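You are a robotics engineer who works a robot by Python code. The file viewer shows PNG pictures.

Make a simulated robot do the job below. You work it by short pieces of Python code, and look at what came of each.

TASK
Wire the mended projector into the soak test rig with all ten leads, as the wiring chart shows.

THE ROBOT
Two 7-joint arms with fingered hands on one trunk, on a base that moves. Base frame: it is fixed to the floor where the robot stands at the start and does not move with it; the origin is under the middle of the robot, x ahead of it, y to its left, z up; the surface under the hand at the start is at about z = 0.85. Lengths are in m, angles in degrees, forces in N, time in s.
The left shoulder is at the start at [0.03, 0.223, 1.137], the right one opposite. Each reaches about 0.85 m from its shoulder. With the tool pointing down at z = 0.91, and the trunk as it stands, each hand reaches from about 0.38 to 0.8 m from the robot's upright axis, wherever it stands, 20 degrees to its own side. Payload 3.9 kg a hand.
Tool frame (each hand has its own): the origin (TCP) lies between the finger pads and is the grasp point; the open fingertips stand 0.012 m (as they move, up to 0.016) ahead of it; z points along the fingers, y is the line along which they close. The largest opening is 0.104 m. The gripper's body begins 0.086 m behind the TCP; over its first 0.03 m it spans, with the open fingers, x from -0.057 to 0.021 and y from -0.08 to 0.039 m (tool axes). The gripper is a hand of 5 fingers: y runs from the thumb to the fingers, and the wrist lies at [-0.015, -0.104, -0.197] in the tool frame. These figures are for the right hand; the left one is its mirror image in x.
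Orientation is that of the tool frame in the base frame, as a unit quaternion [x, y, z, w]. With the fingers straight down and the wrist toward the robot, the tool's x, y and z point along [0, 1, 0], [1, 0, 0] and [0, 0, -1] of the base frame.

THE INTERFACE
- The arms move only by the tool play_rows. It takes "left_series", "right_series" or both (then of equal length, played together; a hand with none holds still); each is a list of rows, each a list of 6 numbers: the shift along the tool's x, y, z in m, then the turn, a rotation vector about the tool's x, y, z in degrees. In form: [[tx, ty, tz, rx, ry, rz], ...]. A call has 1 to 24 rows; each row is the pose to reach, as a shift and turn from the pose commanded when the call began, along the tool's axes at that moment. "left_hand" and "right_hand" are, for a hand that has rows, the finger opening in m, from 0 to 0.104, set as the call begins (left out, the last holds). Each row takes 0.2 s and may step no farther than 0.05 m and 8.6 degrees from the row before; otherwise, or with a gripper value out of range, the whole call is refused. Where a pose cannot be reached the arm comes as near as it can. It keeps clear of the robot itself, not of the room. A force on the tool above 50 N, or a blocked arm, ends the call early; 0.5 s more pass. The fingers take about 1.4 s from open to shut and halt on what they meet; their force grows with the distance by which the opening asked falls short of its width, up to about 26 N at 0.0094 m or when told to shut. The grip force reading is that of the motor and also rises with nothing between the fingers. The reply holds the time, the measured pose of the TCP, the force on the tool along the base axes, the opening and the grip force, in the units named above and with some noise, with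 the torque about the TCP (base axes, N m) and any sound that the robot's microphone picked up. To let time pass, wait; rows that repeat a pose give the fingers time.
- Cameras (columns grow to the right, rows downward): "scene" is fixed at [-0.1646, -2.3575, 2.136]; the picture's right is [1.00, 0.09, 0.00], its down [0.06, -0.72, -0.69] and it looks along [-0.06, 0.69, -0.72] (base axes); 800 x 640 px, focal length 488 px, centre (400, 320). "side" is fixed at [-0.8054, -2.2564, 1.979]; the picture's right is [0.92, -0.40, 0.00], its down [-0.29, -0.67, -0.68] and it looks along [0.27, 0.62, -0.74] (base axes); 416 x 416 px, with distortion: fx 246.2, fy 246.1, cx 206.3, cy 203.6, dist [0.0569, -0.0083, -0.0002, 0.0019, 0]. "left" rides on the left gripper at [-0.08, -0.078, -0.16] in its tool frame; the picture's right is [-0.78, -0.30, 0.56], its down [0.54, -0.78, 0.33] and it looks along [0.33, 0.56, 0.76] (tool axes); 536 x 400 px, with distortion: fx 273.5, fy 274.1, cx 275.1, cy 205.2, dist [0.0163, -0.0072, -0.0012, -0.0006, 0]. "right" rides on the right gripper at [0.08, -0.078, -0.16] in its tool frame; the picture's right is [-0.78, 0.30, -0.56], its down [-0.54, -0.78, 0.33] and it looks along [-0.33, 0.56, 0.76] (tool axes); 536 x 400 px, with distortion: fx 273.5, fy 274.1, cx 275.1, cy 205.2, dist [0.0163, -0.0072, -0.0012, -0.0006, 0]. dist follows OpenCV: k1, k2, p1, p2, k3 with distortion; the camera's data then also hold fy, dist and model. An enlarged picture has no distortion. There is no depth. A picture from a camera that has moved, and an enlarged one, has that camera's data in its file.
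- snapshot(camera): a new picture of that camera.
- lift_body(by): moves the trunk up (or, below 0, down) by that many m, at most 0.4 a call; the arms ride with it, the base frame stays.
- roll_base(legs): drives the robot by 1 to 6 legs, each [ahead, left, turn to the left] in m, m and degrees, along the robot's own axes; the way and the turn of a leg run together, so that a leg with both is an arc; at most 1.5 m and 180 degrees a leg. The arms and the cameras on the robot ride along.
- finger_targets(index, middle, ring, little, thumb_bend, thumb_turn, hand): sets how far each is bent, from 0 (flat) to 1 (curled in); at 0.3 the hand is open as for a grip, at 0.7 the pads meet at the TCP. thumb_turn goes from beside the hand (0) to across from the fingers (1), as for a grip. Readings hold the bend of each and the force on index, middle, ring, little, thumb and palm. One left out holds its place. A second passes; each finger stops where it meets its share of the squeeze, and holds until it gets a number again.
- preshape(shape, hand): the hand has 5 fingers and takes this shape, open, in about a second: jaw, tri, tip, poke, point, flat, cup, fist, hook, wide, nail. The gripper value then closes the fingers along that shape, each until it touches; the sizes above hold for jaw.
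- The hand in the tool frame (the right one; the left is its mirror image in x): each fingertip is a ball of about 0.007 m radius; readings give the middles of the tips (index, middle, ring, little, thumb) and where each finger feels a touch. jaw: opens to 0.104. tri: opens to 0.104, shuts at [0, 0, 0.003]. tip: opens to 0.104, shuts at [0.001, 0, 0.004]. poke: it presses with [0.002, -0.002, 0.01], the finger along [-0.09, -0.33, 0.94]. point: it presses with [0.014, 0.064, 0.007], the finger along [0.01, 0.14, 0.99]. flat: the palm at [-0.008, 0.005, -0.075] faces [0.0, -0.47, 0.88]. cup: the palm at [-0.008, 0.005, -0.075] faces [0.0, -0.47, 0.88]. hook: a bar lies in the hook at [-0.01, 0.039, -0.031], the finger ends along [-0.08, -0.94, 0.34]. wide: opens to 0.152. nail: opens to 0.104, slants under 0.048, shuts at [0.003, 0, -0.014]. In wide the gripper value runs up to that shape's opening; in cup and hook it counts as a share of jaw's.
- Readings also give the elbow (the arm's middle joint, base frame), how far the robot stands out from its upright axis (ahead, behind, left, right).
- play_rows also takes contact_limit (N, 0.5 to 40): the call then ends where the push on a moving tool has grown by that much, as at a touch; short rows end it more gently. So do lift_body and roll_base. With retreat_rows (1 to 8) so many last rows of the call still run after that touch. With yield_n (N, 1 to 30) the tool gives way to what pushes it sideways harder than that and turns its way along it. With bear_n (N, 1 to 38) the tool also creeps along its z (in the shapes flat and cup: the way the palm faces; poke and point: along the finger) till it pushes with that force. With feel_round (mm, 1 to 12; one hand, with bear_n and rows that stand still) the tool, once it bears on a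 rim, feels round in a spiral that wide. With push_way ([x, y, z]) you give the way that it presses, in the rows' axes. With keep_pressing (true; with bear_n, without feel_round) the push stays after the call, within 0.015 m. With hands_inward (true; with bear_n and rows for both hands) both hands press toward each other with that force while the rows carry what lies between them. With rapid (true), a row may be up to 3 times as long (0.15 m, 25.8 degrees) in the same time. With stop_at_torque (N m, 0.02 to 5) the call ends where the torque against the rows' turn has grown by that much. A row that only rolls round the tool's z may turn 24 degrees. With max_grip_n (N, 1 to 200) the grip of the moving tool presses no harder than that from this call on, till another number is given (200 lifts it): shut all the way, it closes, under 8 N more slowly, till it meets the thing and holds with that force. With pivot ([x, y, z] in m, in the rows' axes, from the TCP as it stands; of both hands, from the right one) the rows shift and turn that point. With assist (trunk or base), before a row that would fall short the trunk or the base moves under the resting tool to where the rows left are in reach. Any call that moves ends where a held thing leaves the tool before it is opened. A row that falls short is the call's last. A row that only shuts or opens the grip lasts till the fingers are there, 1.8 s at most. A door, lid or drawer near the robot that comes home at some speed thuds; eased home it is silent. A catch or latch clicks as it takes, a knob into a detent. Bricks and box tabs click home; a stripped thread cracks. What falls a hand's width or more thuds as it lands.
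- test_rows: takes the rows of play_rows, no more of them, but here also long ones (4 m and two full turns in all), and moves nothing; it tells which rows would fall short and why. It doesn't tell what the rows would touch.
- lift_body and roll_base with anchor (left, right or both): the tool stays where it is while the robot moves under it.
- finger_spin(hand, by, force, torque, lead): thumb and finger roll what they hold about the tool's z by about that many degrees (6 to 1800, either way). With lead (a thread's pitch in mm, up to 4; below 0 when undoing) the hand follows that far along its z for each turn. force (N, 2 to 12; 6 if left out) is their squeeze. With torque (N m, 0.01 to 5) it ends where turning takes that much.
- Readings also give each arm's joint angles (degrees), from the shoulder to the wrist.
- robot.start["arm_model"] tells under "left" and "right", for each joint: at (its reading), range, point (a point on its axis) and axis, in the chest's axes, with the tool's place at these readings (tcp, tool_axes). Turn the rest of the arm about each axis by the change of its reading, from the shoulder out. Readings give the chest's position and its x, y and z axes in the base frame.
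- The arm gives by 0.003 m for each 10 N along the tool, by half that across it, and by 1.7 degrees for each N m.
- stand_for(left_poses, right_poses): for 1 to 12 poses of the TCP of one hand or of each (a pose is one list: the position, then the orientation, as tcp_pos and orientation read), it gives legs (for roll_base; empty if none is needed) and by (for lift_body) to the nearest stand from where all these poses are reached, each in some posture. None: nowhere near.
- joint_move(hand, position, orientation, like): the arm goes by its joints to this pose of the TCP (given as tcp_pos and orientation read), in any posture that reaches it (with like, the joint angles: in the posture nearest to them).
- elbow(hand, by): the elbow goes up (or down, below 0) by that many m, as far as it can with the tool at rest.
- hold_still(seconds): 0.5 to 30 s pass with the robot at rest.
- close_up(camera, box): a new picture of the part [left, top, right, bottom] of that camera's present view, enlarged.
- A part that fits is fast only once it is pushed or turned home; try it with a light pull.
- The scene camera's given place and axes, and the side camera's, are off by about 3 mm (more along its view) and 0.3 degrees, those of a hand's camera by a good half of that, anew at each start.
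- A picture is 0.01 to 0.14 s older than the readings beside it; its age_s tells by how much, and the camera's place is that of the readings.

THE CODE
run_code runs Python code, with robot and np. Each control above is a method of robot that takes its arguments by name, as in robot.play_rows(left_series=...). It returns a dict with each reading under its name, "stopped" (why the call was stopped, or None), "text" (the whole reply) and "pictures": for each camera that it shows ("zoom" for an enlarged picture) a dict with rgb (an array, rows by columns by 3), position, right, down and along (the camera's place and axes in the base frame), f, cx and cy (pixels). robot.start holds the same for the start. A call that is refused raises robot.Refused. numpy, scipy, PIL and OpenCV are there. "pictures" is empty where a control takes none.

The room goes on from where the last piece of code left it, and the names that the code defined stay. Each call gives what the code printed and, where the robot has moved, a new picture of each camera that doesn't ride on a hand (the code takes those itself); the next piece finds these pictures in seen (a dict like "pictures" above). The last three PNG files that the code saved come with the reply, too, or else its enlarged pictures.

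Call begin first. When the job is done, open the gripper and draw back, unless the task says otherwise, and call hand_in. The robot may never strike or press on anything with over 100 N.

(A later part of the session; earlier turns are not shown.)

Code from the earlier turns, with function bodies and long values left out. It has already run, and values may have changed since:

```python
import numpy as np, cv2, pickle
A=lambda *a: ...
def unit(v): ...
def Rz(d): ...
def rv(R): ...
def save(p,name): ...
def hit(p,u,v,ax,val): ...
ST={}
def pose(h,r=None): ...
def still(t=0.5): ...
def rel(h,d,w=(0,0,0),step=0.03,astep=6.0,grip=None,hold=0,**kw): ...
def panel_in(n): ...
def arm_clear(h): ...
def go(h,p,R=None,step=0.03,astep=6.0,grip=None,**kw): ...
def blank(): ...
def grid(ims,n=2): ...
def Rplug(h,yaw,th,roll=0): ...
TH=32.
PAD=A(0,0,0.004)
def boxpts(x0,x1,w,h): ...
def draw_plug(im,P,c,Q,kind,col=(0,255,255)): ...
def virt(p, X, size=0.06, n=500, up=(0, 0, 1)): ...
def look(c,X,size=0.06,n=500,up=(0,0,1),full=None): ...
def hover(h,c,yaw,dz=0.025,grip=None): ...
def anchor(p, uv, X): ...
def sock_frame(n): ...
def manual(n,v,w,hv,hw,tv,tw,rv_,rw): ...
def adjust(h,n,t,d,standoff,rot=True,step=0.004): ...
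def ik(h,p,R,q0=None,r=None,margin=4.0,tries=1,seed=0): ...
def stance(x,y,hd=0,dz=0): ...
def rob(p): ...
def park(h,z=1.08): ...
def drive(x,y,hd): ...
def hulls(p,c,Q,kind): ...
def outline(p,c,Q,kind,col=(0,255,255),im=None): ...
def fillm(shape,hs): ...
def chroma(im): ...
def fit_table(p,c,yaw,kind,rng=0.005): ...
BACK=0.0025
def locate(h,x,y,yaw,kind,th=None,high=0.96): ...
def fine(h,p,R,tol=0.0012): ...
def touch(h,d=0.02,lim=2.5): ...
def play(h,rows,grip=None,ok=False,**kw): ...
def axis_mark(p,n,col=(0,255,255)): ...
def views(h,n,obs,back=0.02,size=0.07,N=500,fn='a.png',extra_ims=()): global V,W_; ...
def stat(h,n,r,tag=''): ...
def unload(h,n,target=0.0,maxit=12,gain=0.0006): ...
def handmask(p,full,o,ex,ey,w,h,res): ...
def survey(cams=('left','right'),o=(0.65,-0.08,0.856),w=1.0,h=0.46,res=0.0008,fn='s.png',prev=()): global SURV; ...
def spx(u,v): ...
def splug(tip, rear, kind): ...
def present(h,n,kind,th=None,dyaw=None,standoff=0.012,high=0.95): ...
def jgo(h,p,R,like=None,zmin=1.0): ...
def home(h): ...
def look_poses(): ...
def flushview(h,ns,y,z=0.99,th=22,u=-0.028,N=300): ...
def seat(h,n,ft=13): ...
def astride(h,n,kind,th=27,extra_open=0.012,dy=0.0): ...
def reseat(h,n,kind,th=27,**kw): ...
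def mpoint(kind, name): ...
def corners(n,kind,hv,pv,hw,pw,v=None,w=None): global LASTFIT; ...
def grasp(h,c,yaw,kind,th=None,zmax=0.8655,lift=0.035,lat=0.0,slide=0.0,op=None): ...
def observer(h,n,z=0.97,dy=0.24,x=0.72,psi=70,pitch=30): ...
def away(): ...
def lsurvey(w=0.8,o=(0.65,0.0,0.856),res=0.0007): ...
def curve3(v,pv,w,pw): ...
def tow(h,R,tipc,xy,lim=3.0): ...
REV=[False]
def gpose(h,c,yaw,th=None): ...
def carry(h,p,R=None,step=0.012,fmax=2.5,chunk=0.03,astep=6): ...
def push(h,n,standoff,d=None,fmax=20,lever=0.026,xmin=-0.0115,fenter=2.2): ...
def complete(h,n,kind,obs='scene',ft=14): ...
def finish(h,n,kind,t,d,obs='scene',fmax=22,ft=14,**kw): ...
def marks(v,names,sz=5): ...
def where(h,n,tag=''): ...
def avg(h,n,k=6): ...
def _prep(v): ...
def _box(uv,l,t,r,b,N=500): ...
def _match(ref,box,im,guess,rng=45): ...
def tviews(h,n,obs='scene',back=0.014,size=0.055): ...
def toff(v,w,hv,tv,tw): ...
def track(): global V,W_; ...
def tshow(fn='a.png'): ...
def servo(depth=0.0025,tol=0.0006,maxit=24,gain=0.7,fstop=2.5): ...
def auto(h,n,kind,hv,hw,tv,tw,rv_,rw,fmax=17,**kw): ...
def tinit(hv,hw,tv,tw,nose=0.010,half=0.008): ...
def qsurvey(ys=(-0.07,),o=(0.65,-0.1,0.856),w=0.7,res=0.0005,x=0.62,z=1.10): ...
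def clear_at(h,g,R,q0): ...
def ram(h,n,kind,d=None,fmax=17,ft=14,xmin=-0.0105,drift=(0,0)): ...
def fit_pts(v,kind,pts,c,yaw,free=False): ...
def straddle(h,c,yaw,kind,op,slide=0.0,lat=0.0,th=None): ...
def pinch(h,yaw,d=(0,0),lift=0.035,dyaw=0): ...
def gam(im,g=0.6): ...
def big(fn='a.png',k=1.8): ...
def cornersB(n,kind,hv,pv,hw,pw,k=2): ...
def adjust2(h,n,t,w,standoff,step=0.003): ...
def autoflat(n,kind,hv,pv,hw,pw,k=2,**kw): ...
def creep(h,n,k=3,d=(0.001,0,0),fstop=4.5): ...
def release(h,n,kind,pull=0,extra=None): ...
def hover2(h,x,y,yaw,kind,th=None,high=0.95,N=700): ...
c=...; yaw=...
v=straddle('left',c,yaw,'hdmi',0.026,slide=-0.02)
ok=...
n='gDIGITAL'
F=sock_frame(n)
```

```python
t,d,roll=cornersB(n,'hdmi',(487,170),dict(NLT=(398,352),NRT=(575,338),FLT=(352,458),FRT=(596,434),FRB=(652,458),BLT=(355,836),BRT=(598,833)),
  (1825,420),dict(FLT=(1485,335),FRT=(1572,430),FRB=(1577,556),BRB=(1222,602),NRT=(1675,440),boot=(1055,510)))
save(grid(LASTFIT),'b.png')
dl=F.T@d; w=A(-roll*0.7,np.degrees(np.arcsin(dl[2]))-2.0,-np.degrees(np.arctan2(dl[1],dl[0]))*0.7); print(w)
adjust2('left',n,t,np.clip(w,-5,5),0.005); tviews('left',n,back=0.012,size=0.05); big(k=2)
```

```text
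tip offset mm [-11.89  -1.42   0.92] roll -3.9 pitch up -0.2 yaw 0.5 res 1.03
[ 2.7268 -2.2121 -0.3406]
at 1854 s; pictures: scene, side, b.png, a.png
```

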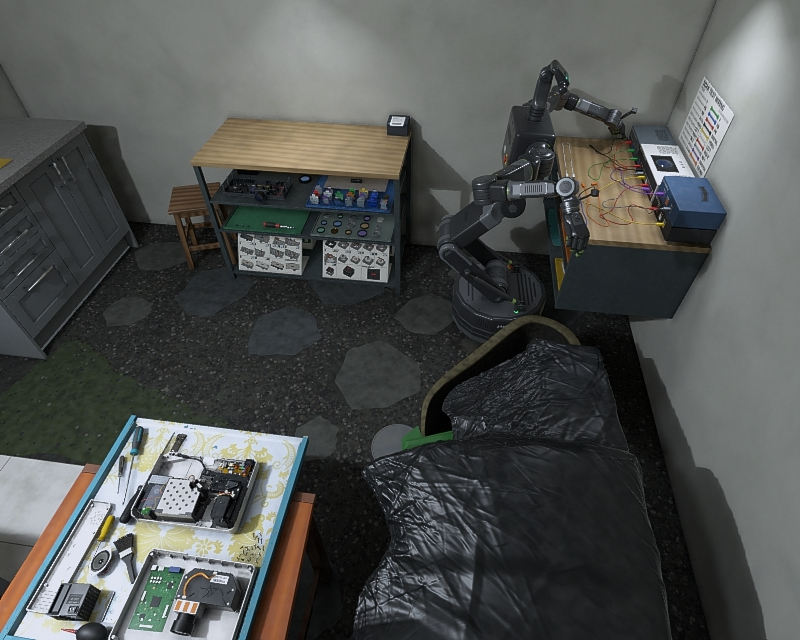

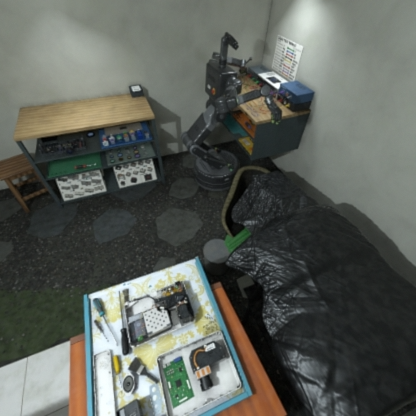

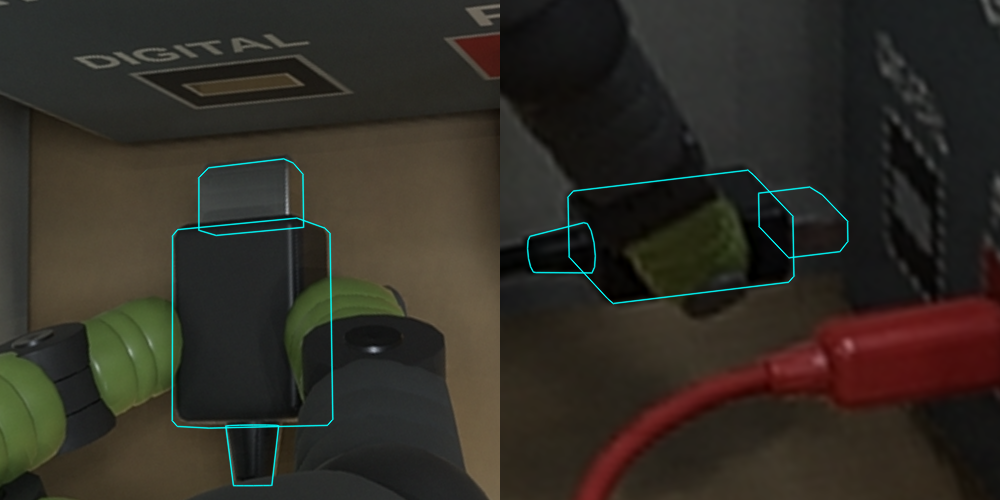

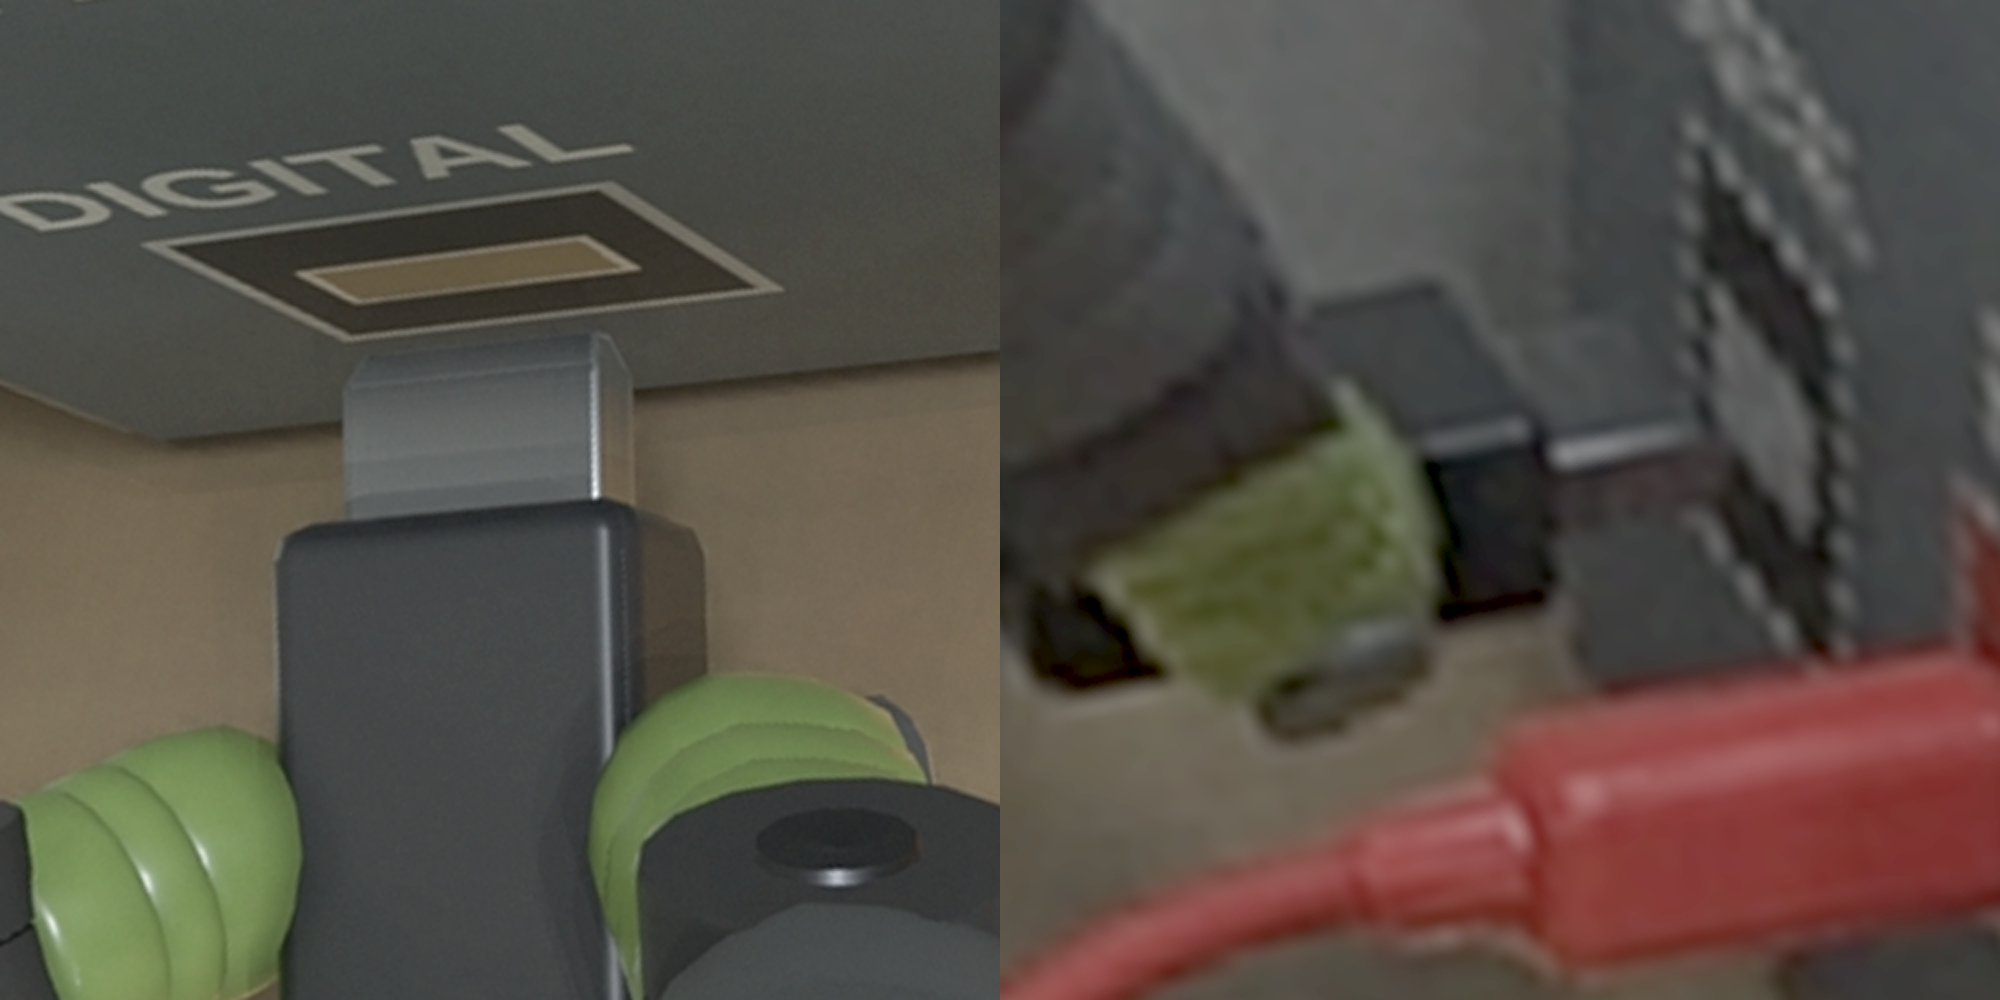

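```python
res,d=autoflat(n,'hdmi',(469.5,270.5),dict(NLT=(345,387),NRT=(594,363),NRB=(633,380),FLT=(283,535),FRT=(626,505),FRB=(704,535)),
  (1765,408),dict(NLT=(1618,315),NRT=(1695,428),NRB=(1700,505),FLT=(1440,283),FRT=(1540,425),FRB=(1550,595),BRB=(1045,692)),depth=0.0003,fstop=1.5); big(k=1.6)
```

```text
tip offset mm [-4.65 -1.85  1.3 ] roll -0.9 pitch up 4.0 yaw -2.1 res 0.76
[-4.6549 -1.8489  1.2994]
  mv [ 1.4  1.3 -0.9] off [-3.39 -0.63 -0.3 ] F [ 0.3 -0.3  0.2] (0.98, 0.93, 0.81) 0.06
  mv [0.8 0.4 0.2] off [-2.15 -0.42 -0.61] F [ 0.   0.7 -0. ] (0.94, 0.88, 0.79) 0.06
  mv [0.2 0.3 0.4] off [-0.71  2.01  1.27] F [ 0.  -0.3  0. ] (0.91, 0.57, 0.73) 0.28
  mv [-0.5 -1.4 -0.9] off [-2.32  0.35 -1.19] F [-0.1 -0.4 -0.3] (0.97, 0.8, 0.77) 0.13
  mv [ 0.3 -0.2  0.8] off [-2.25  0.24 -0.45] F [ 0.4 -0.1  0.2] (0.94, 0.85, 0.91) 0.1
  mv [ 1.2 -0.1  0.2] off [-1.13  0.4  -0.42] F [ 0.1 -0.2  0.1] (0.89, 0.82, 0.92) 0.01
  mv [ 1.2 -0.2  0.2] off [ 0.02 -1.13  0.18] F [ 0.1  0.3 -0.1] (0.75, 0.82, 0.82) 0.01
  mv [ 0.   0.8 -0.1] off [ 0.15  0.15 -0.27] F [-0.1  0.1  0.1] (0.77, 0.81, 0.87) 0.02
  mv [ 1.2 -0.1  0.1] off [ 0.19  0.14 -0.26] F [ 0.   0.4 -0.2] (0.77, 0.82, 0.88) 0.02
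  mv [ 1.2 -0.1  0.1] off [1.32 0.38 0.09] F [-1.3  0.1 -0. ] (0.66, 0.87, 0.79) 0.03
in
at 1865 s; pictures: scene, side, b.png, a.png
```

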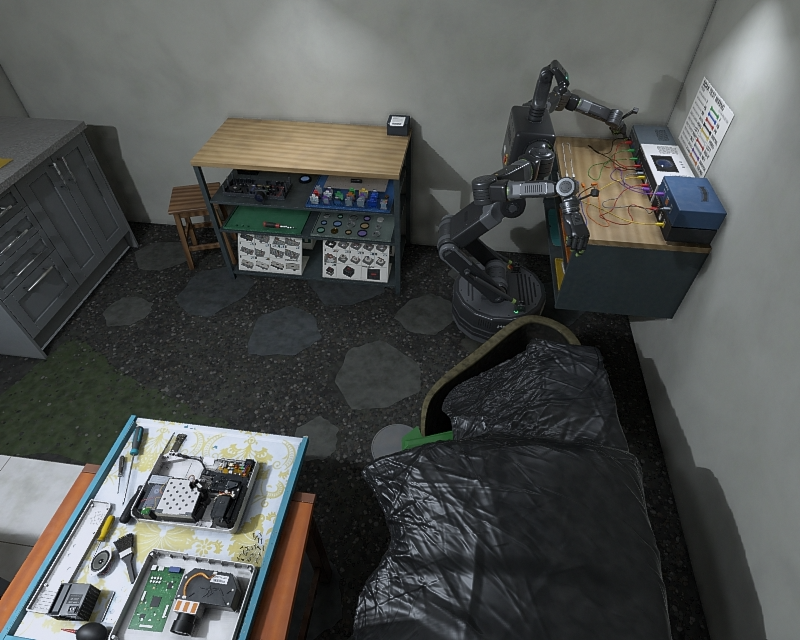

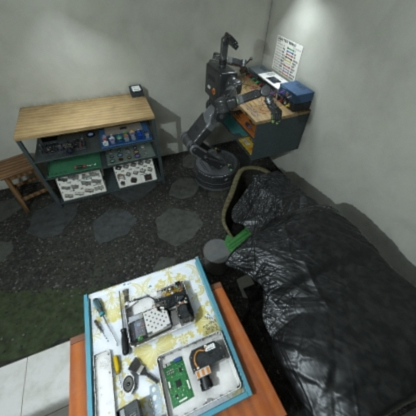

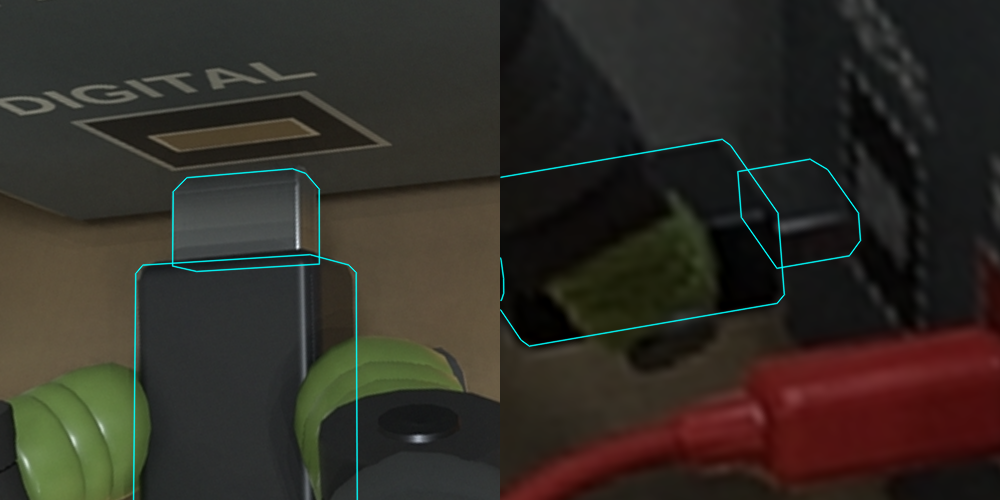

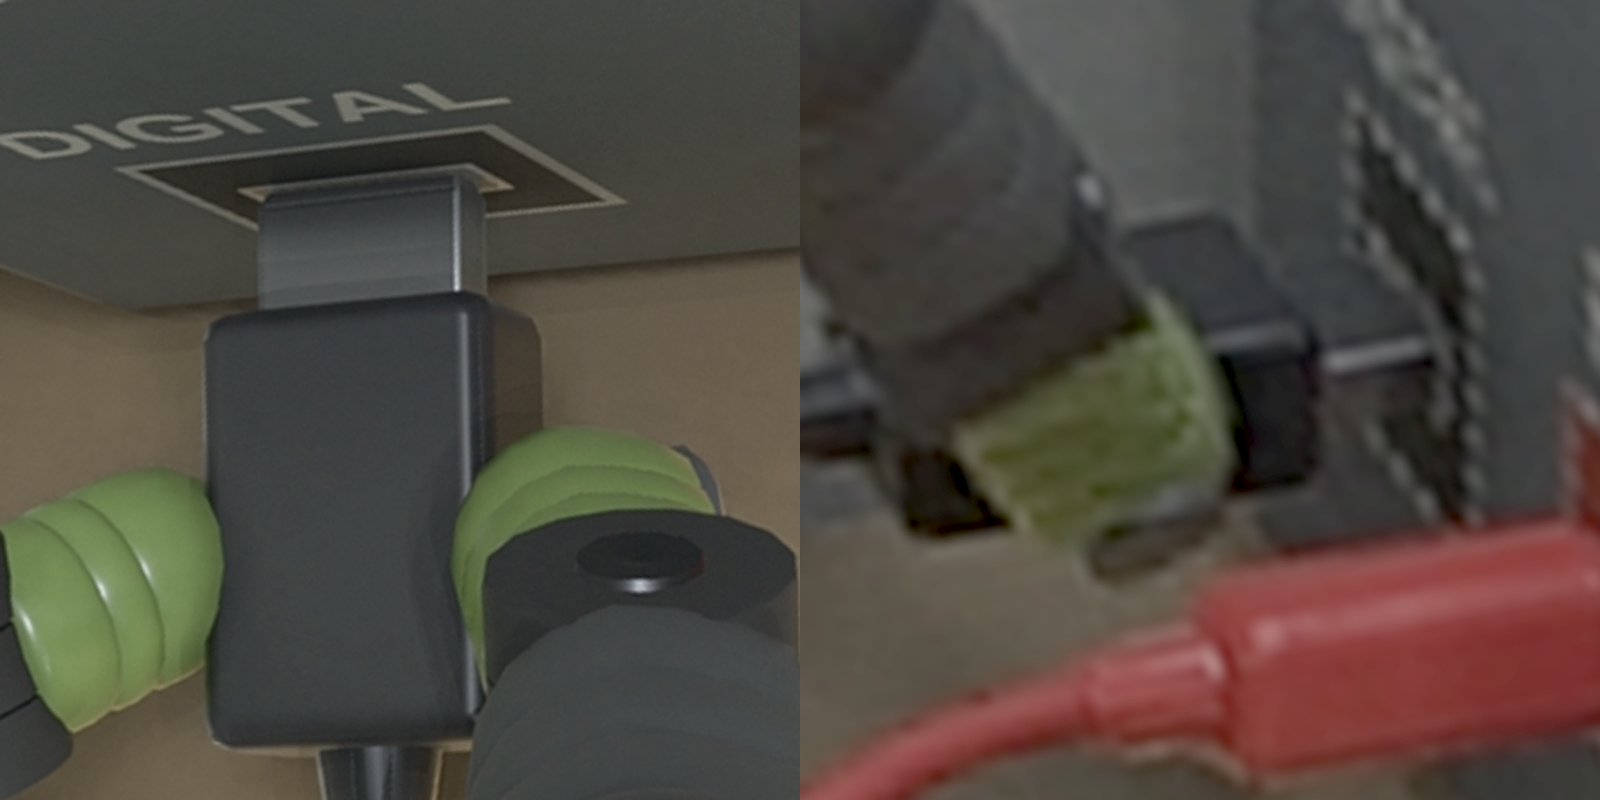

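```python
creep('left',n,3,fstop=3.5)
```

```text
[-23.7   3.1   5.2] F [-1.9  0.7 -0.1] grip 20.7 0.0156
      torque [0.0, 0.01, 0.03] tips [-0.0023, 0.0144, 0.0041] [0.0, -0.0145, 0.002] False
    [-22.7   2.    5.7] F [-2.5 -0.5  0.3] grip 22.7 0.0148
      torque [-0.02, 0.0, -0.01] tips [0.0002, 0.0141, 0.0043] [-0.0012, -0.0148, 0.0022] False
    [-22.5   2.6   5.3] F [-3.  -1.5  0.4] grip 22.6 0.0147
      torque [-0.01, 0.01, -0.03] tips [0.0002, 0.0141, 0.0043] [-0.0012, -0.0148, 0.0022] False
at 1869 s; pictures: scene, side, a.png
```

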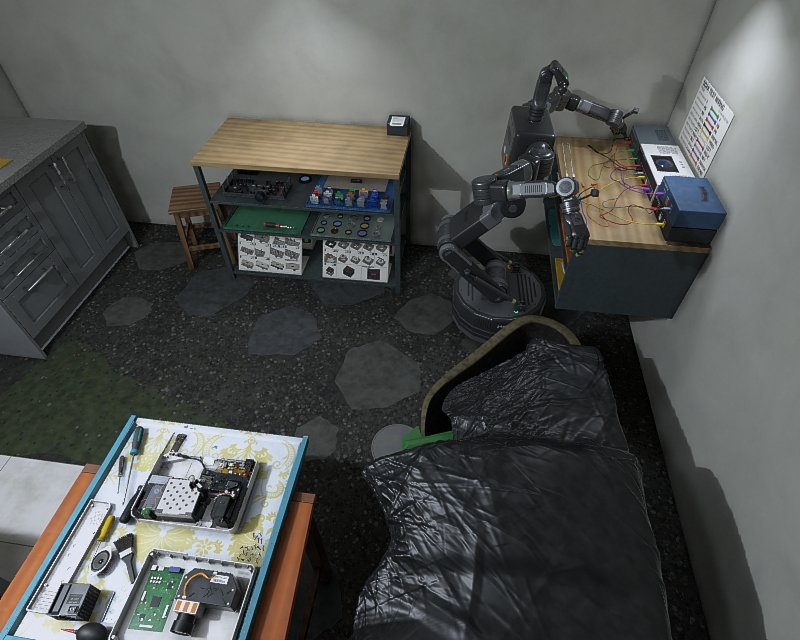

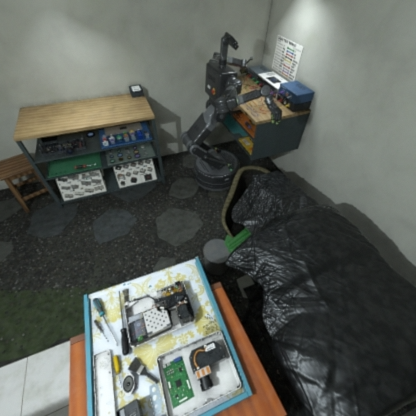

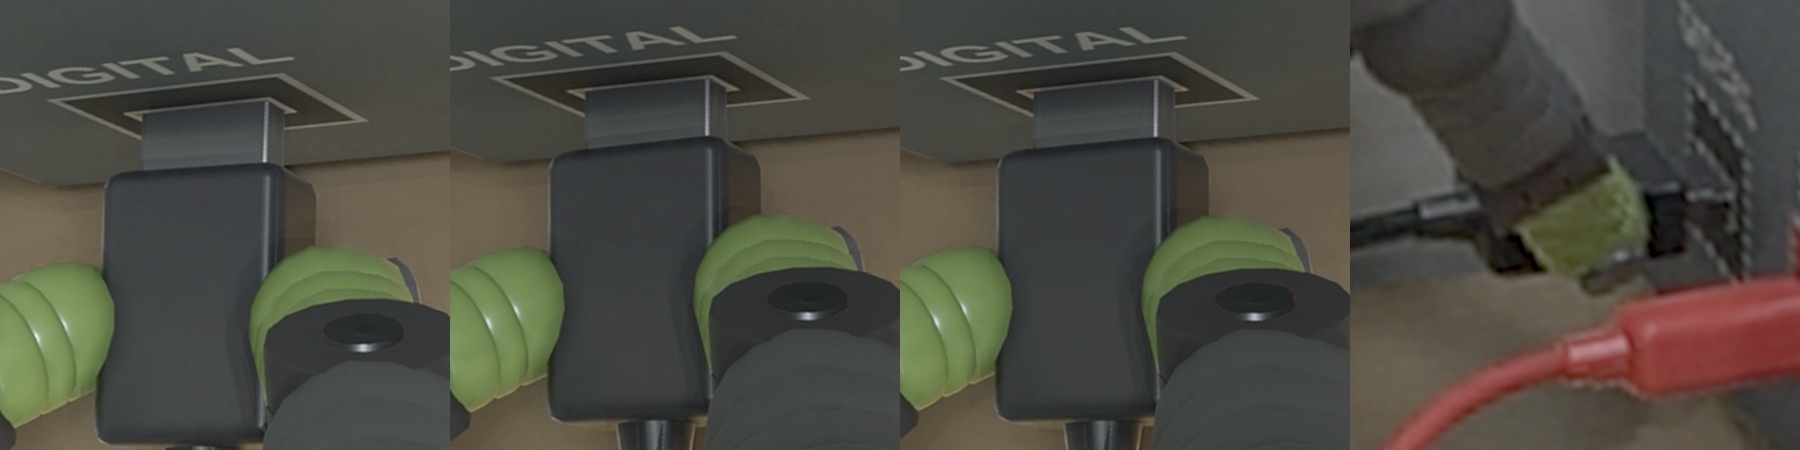

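```python
ram('left',n,'hdmi',None,fmax=16,ft=12.5,drift=(-0.15,0))
```

```text
start [-22.5   2.6   5.3] F [-3.5 -1.2  0.6] grip 22.5 0.0147
   push [-21.1   0.8   5.2] F [-6.4 -0.3  0.8] grip 23.3 0.0147
   push [-18.9   2.4   6.3] F [-10.2  -0.5   1.2] grip 23.5 0.0147
  >> heard: snap
   push [-15.9   2.8   4.4] F [-8.3  0.5  0.9] grip 23.8 0.0149
snap True
   seated [-14.2   2.1   5. ] F [-14.7  -2.6   0.9] grip 23.1 0.0148
   at -2.0 N: [-16.3   1.5   3.1] [-2.4  1.8 -0.8]
   open [-0.14, -0.02, -0.1] [0.0, 0.0, 0.0, 0.0, 0.0, 0.0]
at 1884 s; pictures: scene, side, a.png
```

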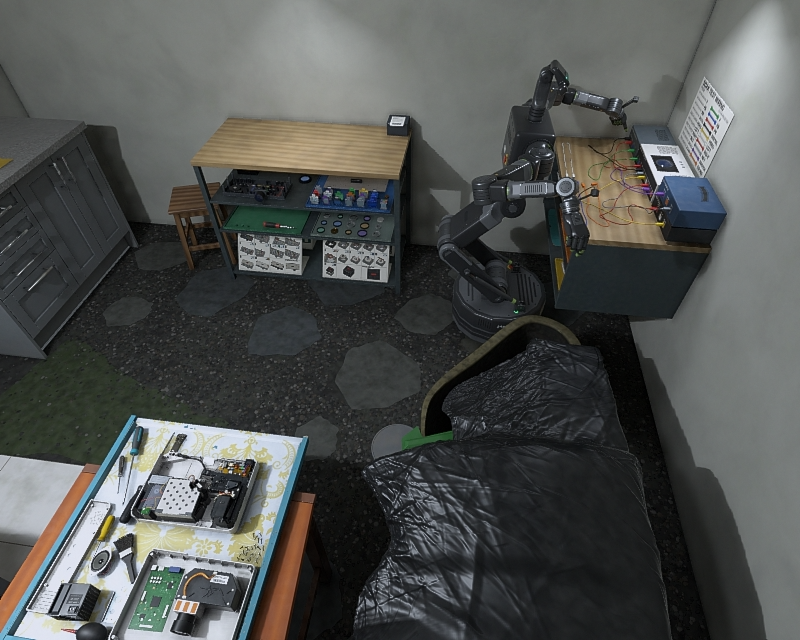

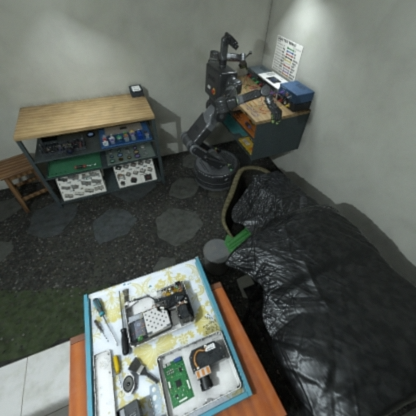

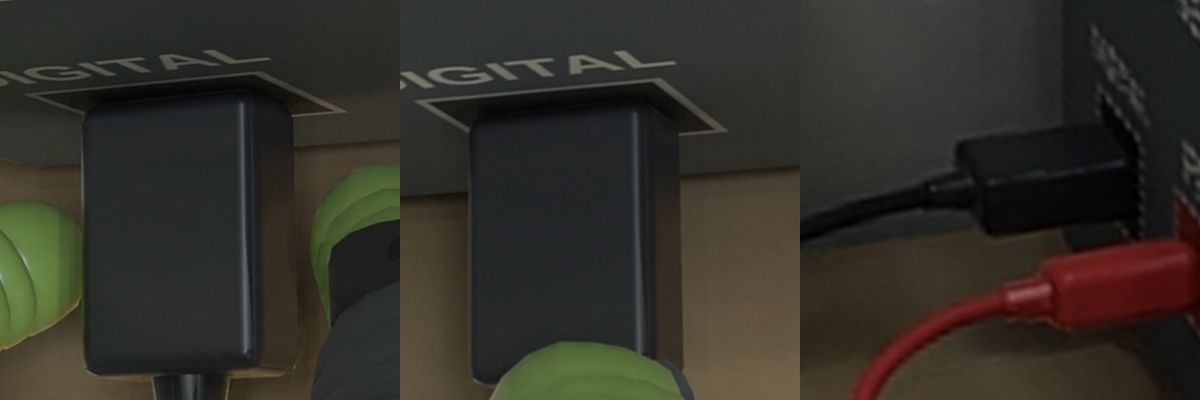

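```python
p,R=pose('left'); go('left',[0.72,0.25,1.0],Rplug('left',-5,28))
x,y,yaw=splug((1033,633),(997,543),'jack'); print(x,y,yaw)
REV[0]=True
go('left',[0.64,-0.05,0.98],Rplug('left',10,25))
def gpose(h,c,yaw,th=None):
    if REV[0]:
        R=Rplug(h,yaw+180,TH if th is None else th); return A(c)+Rz(yaw)@A(0.001,0,0)-R@PAD,R
    R=Rplug(h,yaw,TH if th is None else th); return A(c)-Rz(yaw)@A(BACK,0,0)-R@PAD,R
c,yaw,sc,im=locate('left',x,y,yaw,'jack',th=15,high=0.94); print(ST['left_joint angles'])
save(grid([im,look('left',c,0.14,400,up=A(1,0,0))]),'a.png')
```

```text
0.5885354300726559 -0.1266358279709377 -158.19859051364818
  !! off by 0.0031 m 0.2 deg
located [ 0.5884 -0.1281  0.8558] yaw -157.5 score 0.91
[111.4, 8.4, -120.8, 104.2, -77.4, 98.9, 24.0]
at 1895 s; pictures: scene, side, a.png
```

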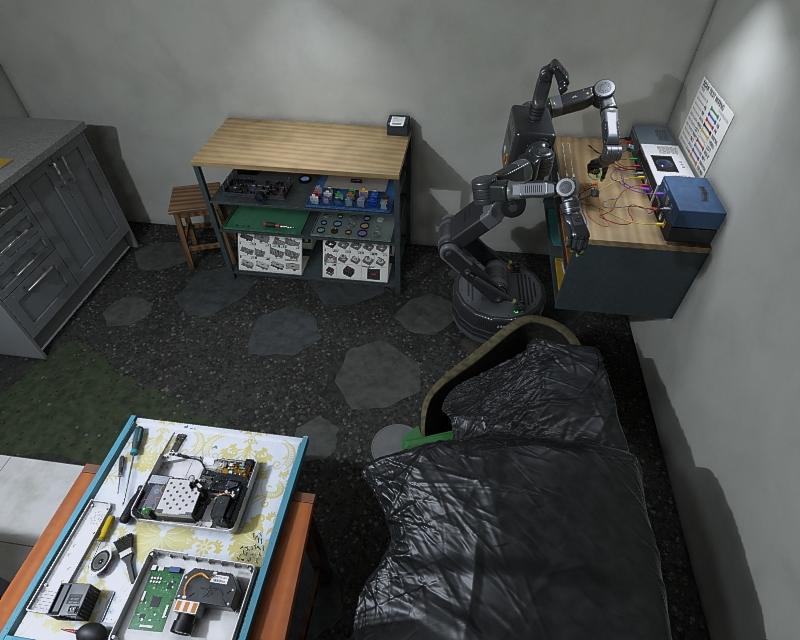

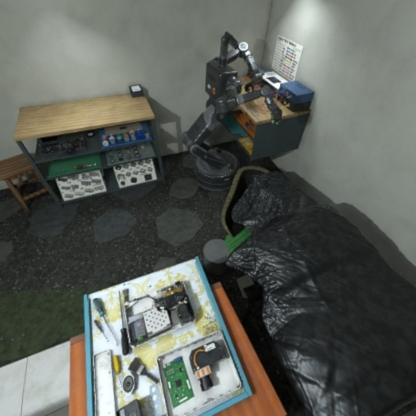

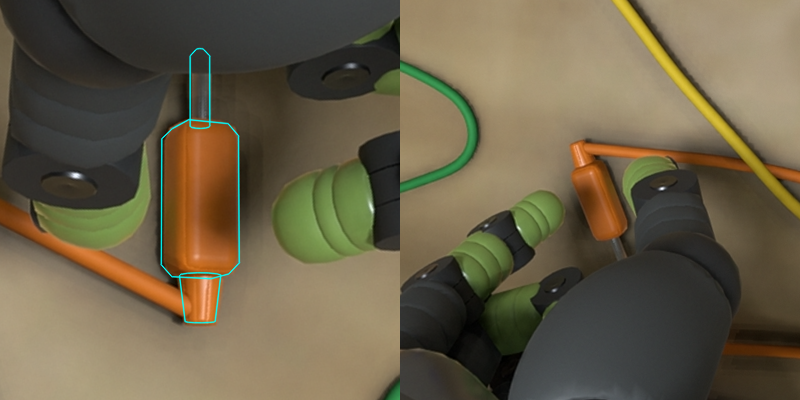

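```python
ims=grasp('left',c,yaw,'jack',th=15,lift=0.015,op=0.019)
for hd,pp in((-20,(0.587,-0.118,0.885)),(-60,(0.587,-0.112,0.88)),(-90,(0.59,-0.108,0.875))):
    go('left',pp,Rplug('left',hd,15),step=0.01)
print(ST['left_joint angles'])
r=touch('left',0.018,2.0); print(pose('left')[0])
play('left',[[0]*6]*4,0.022); rel('left',[-0.012,0.004,0.04],step=0.008); still(); REV[0]=False
v=look('left',A(0.59,-0.11,0.856),0.14,600,up=A(1,0,0)); save(v['rgb'],'a.png')
```

```text
touch z 0.8628 err mm [-0.9 -1. ] dyaw 0.0 score 0.94 ff [0.1, 0.0, 0.1, 0.0, 0.1, 0.1]
held gap 0.0046 ff [25.4, 0.0, 0.1, 0.1, 25.8, 0.1] None
  >> stopped in row 5 (left hand): the held thing left the tool; the commanded pose is now the measured one
Traceback (most recent call last):
  File "code204", line 3, in <module>
    go('left',pp,Rplug('left',hd,15),step=0.01)
    ~~^^^^^^^^^^^^^^^^^^^^^^^^^^^^^^^^^^^^^^^^^
Halt: stopped in row 5 (left hand): the held thing left the tool; the commanded pose is now the measured one
at 1912 s; pictures: scene, side, b.png
```

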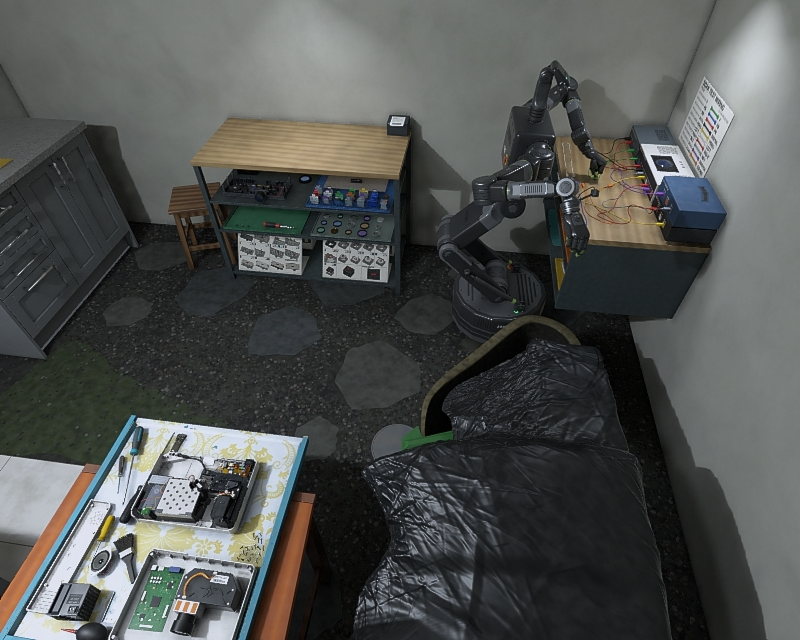

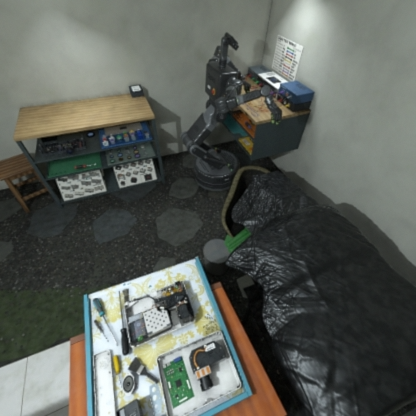

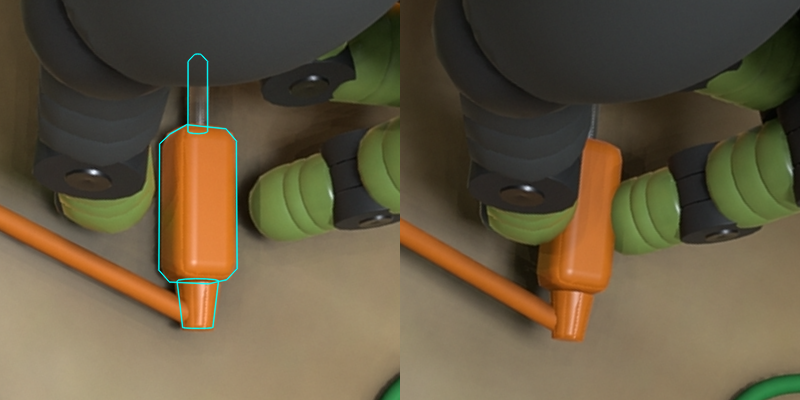

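```python
REV[0]=False; print(pose('left')[0], np.round(rv(pose('left')[1]@Rplug('left',0,15).T)))
rel('left',[0,0,0.05],step=0.01,grip=0.022); still()
v=look('left',A(0.59,-0.12,0.856),0.16,600,up=A(1,0,0)); save(grid([v,look('scene',A(0.59,-0.12,0.856),0.2,600)]),'a.png')
```

```text
[ 0.591  -0.1076  0.873 ] [ -0.  -0. -90.]
at 1915 s; pictures: scene, side, a.png
```

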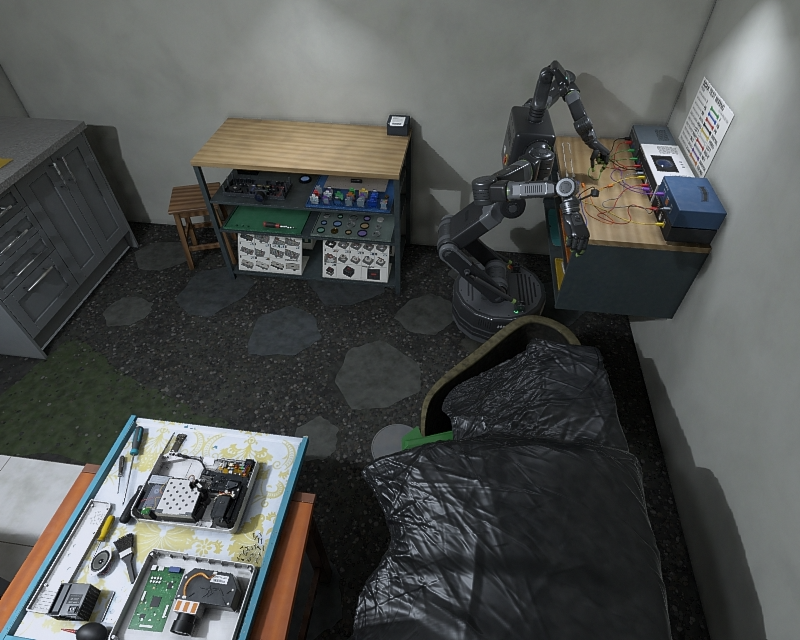

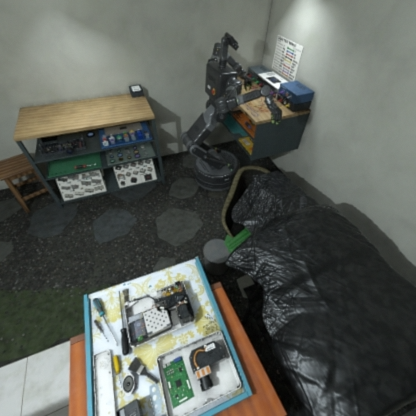

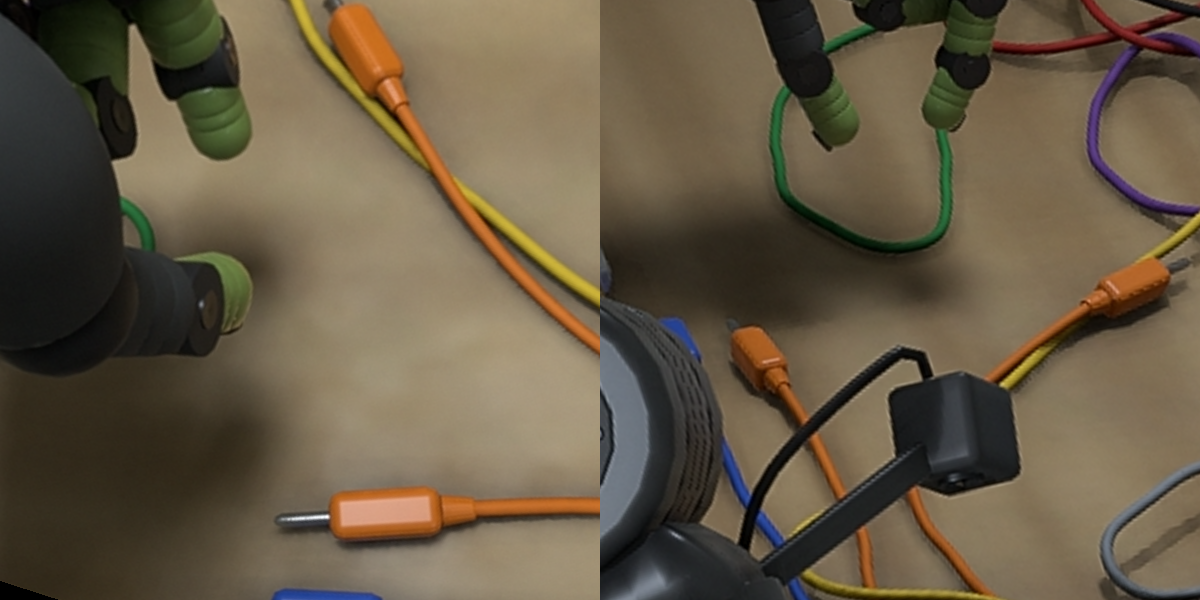

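```python
b=hit(v,397,108,2,0.856); f_=hit(v,345,15,2,0.856); dd=unit(f_-b); c=b+dd*0.0213; yaw=np.degrees(np.arctan2(dd[1],dd[0])); print(c,yaw)
go('left',[0.63,-0.12,0.95],Rplug('left',-30,25))
c,yaw,sc,im=locate('left',c[0],c[1],yaw,'jack',high=0.94); print(ST['left_joint angles'],arm_clear('left'))
save(grid([im,look('left',c,0.14,400,up=Rz(yaw)@A(1,0,0)),look('scene',c,0.1,400)],3),'a.png')
```

```text
[ 0.6655 -0.1389  0.856 ] 24.2763961909749
located [ 0.6668 -0.1395  0.8558] yaw 28.3 score 0.92
[106.9, 0.8, -121.3, 92.9, -88.4, 104.8, 31.8] {'stack': 0.207, 'proj': 0.225, 'table': 0.171, 'lwall': 0.445, 'fwall': 0.415}
at 1924 s; pictures: scene, side, a.png
```

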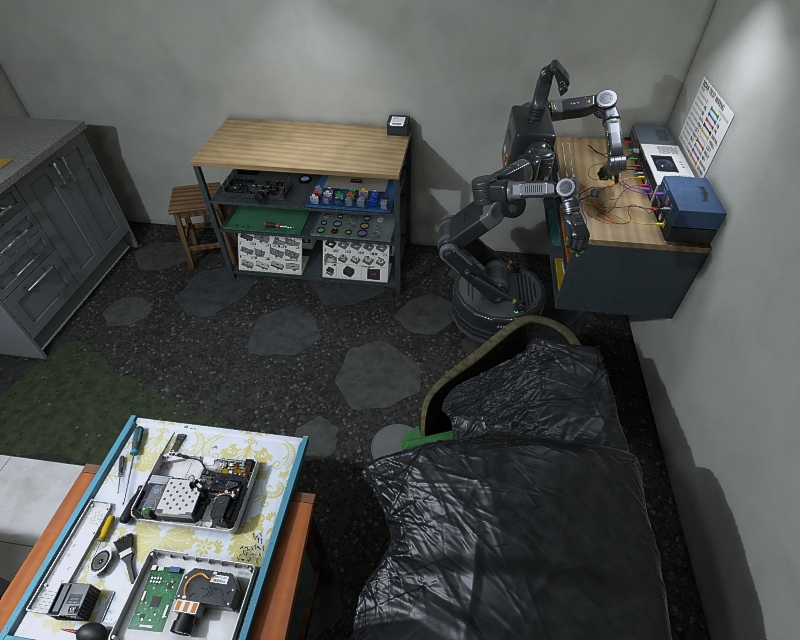

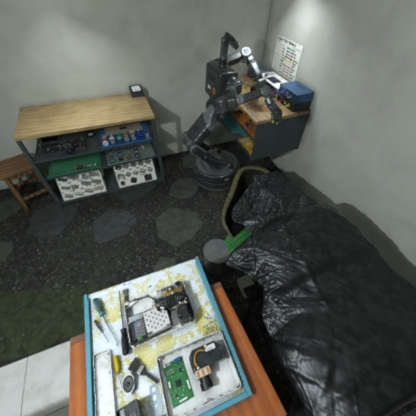

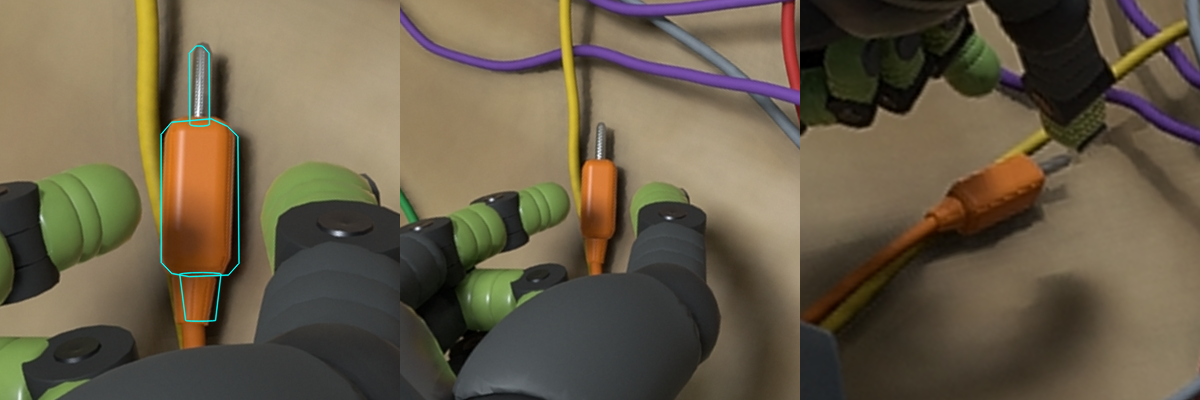

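```python
v=straddle('left',c,yaw,'jack',0.025)
rel('left',[0,0,0.0025],step=0.002); play('left',[[0]*6]*8,0.0,max_grip_n=4); print(ST['left_finger_gap'],ST['left_finger forces'])
r=rel('left',Rz(yaw)@A(0.0,-0.022,0.001),(0,0,-8),step=0.003,astep=1.5,hold=1,ok=True)
play('left',[[0]*6]*4,0.022,max_grip_n=200); rel('left',[0,0,0.02],step=0.006); still()
c2=c+Rz(yaw)@A(0.0,-0.022,0)
c,yaw,sc,im=locate('left',c2[0],c2[1],yaw-8,'jack',high=0.9)
save(grid([im,look('left',c,0.14,400,up=Rz(yaw)@A(1,0,0)),look('scene',c,0.1,400)],3),'a.png')
```

```text
touch 0.8622 True
0.0037 [5.1, 0.0, 0.1, 0.0, 5.0, 0.1]
located [ 0.6757 -0.1592  0.8558] yaw 16.9 score 0.92
at 1940 s; pictures: scene, side, a.png
```

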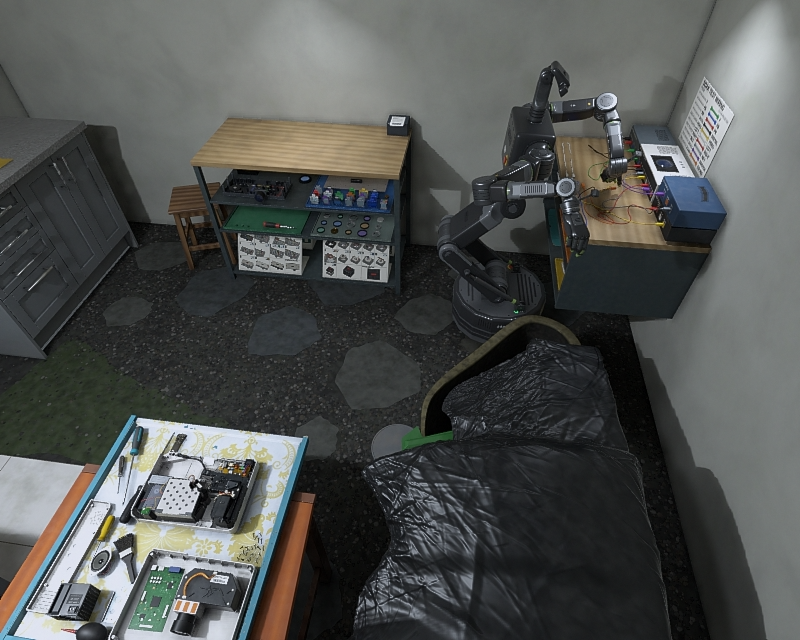

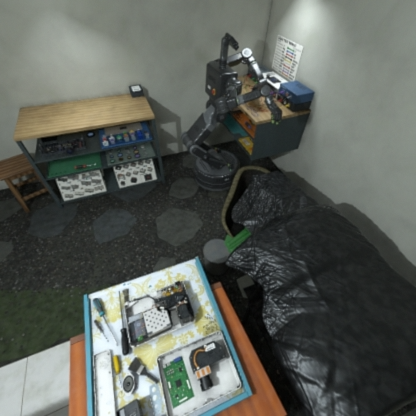

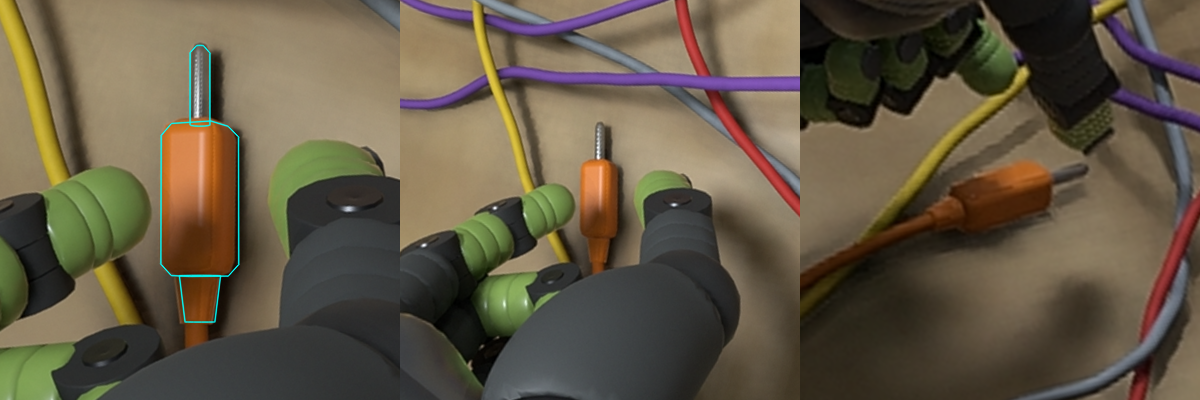

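```python
ims=grasp('left',c,yaw,'jack',slide=-0.016,op=0.018,lift=0.012)
p,R=pose('left'); save(grid([look('scene',p,0.08,400),look('left',p,0.14,400,up=A(1,0,0))]),'a.png')
```

```text
touch z 0.8625 err mm [0.3 0.8] dyaw -1.6 score 0.65 ff [0.0, 0.0, 0.0, 0.1, 0.7, 0.0]
held gap 0.0089 ff [10.7, 0.0, 0.0, 0.0, 10.6, 0.0] None
at 1954 s; pictures: scene, side, b.png, a.png
```

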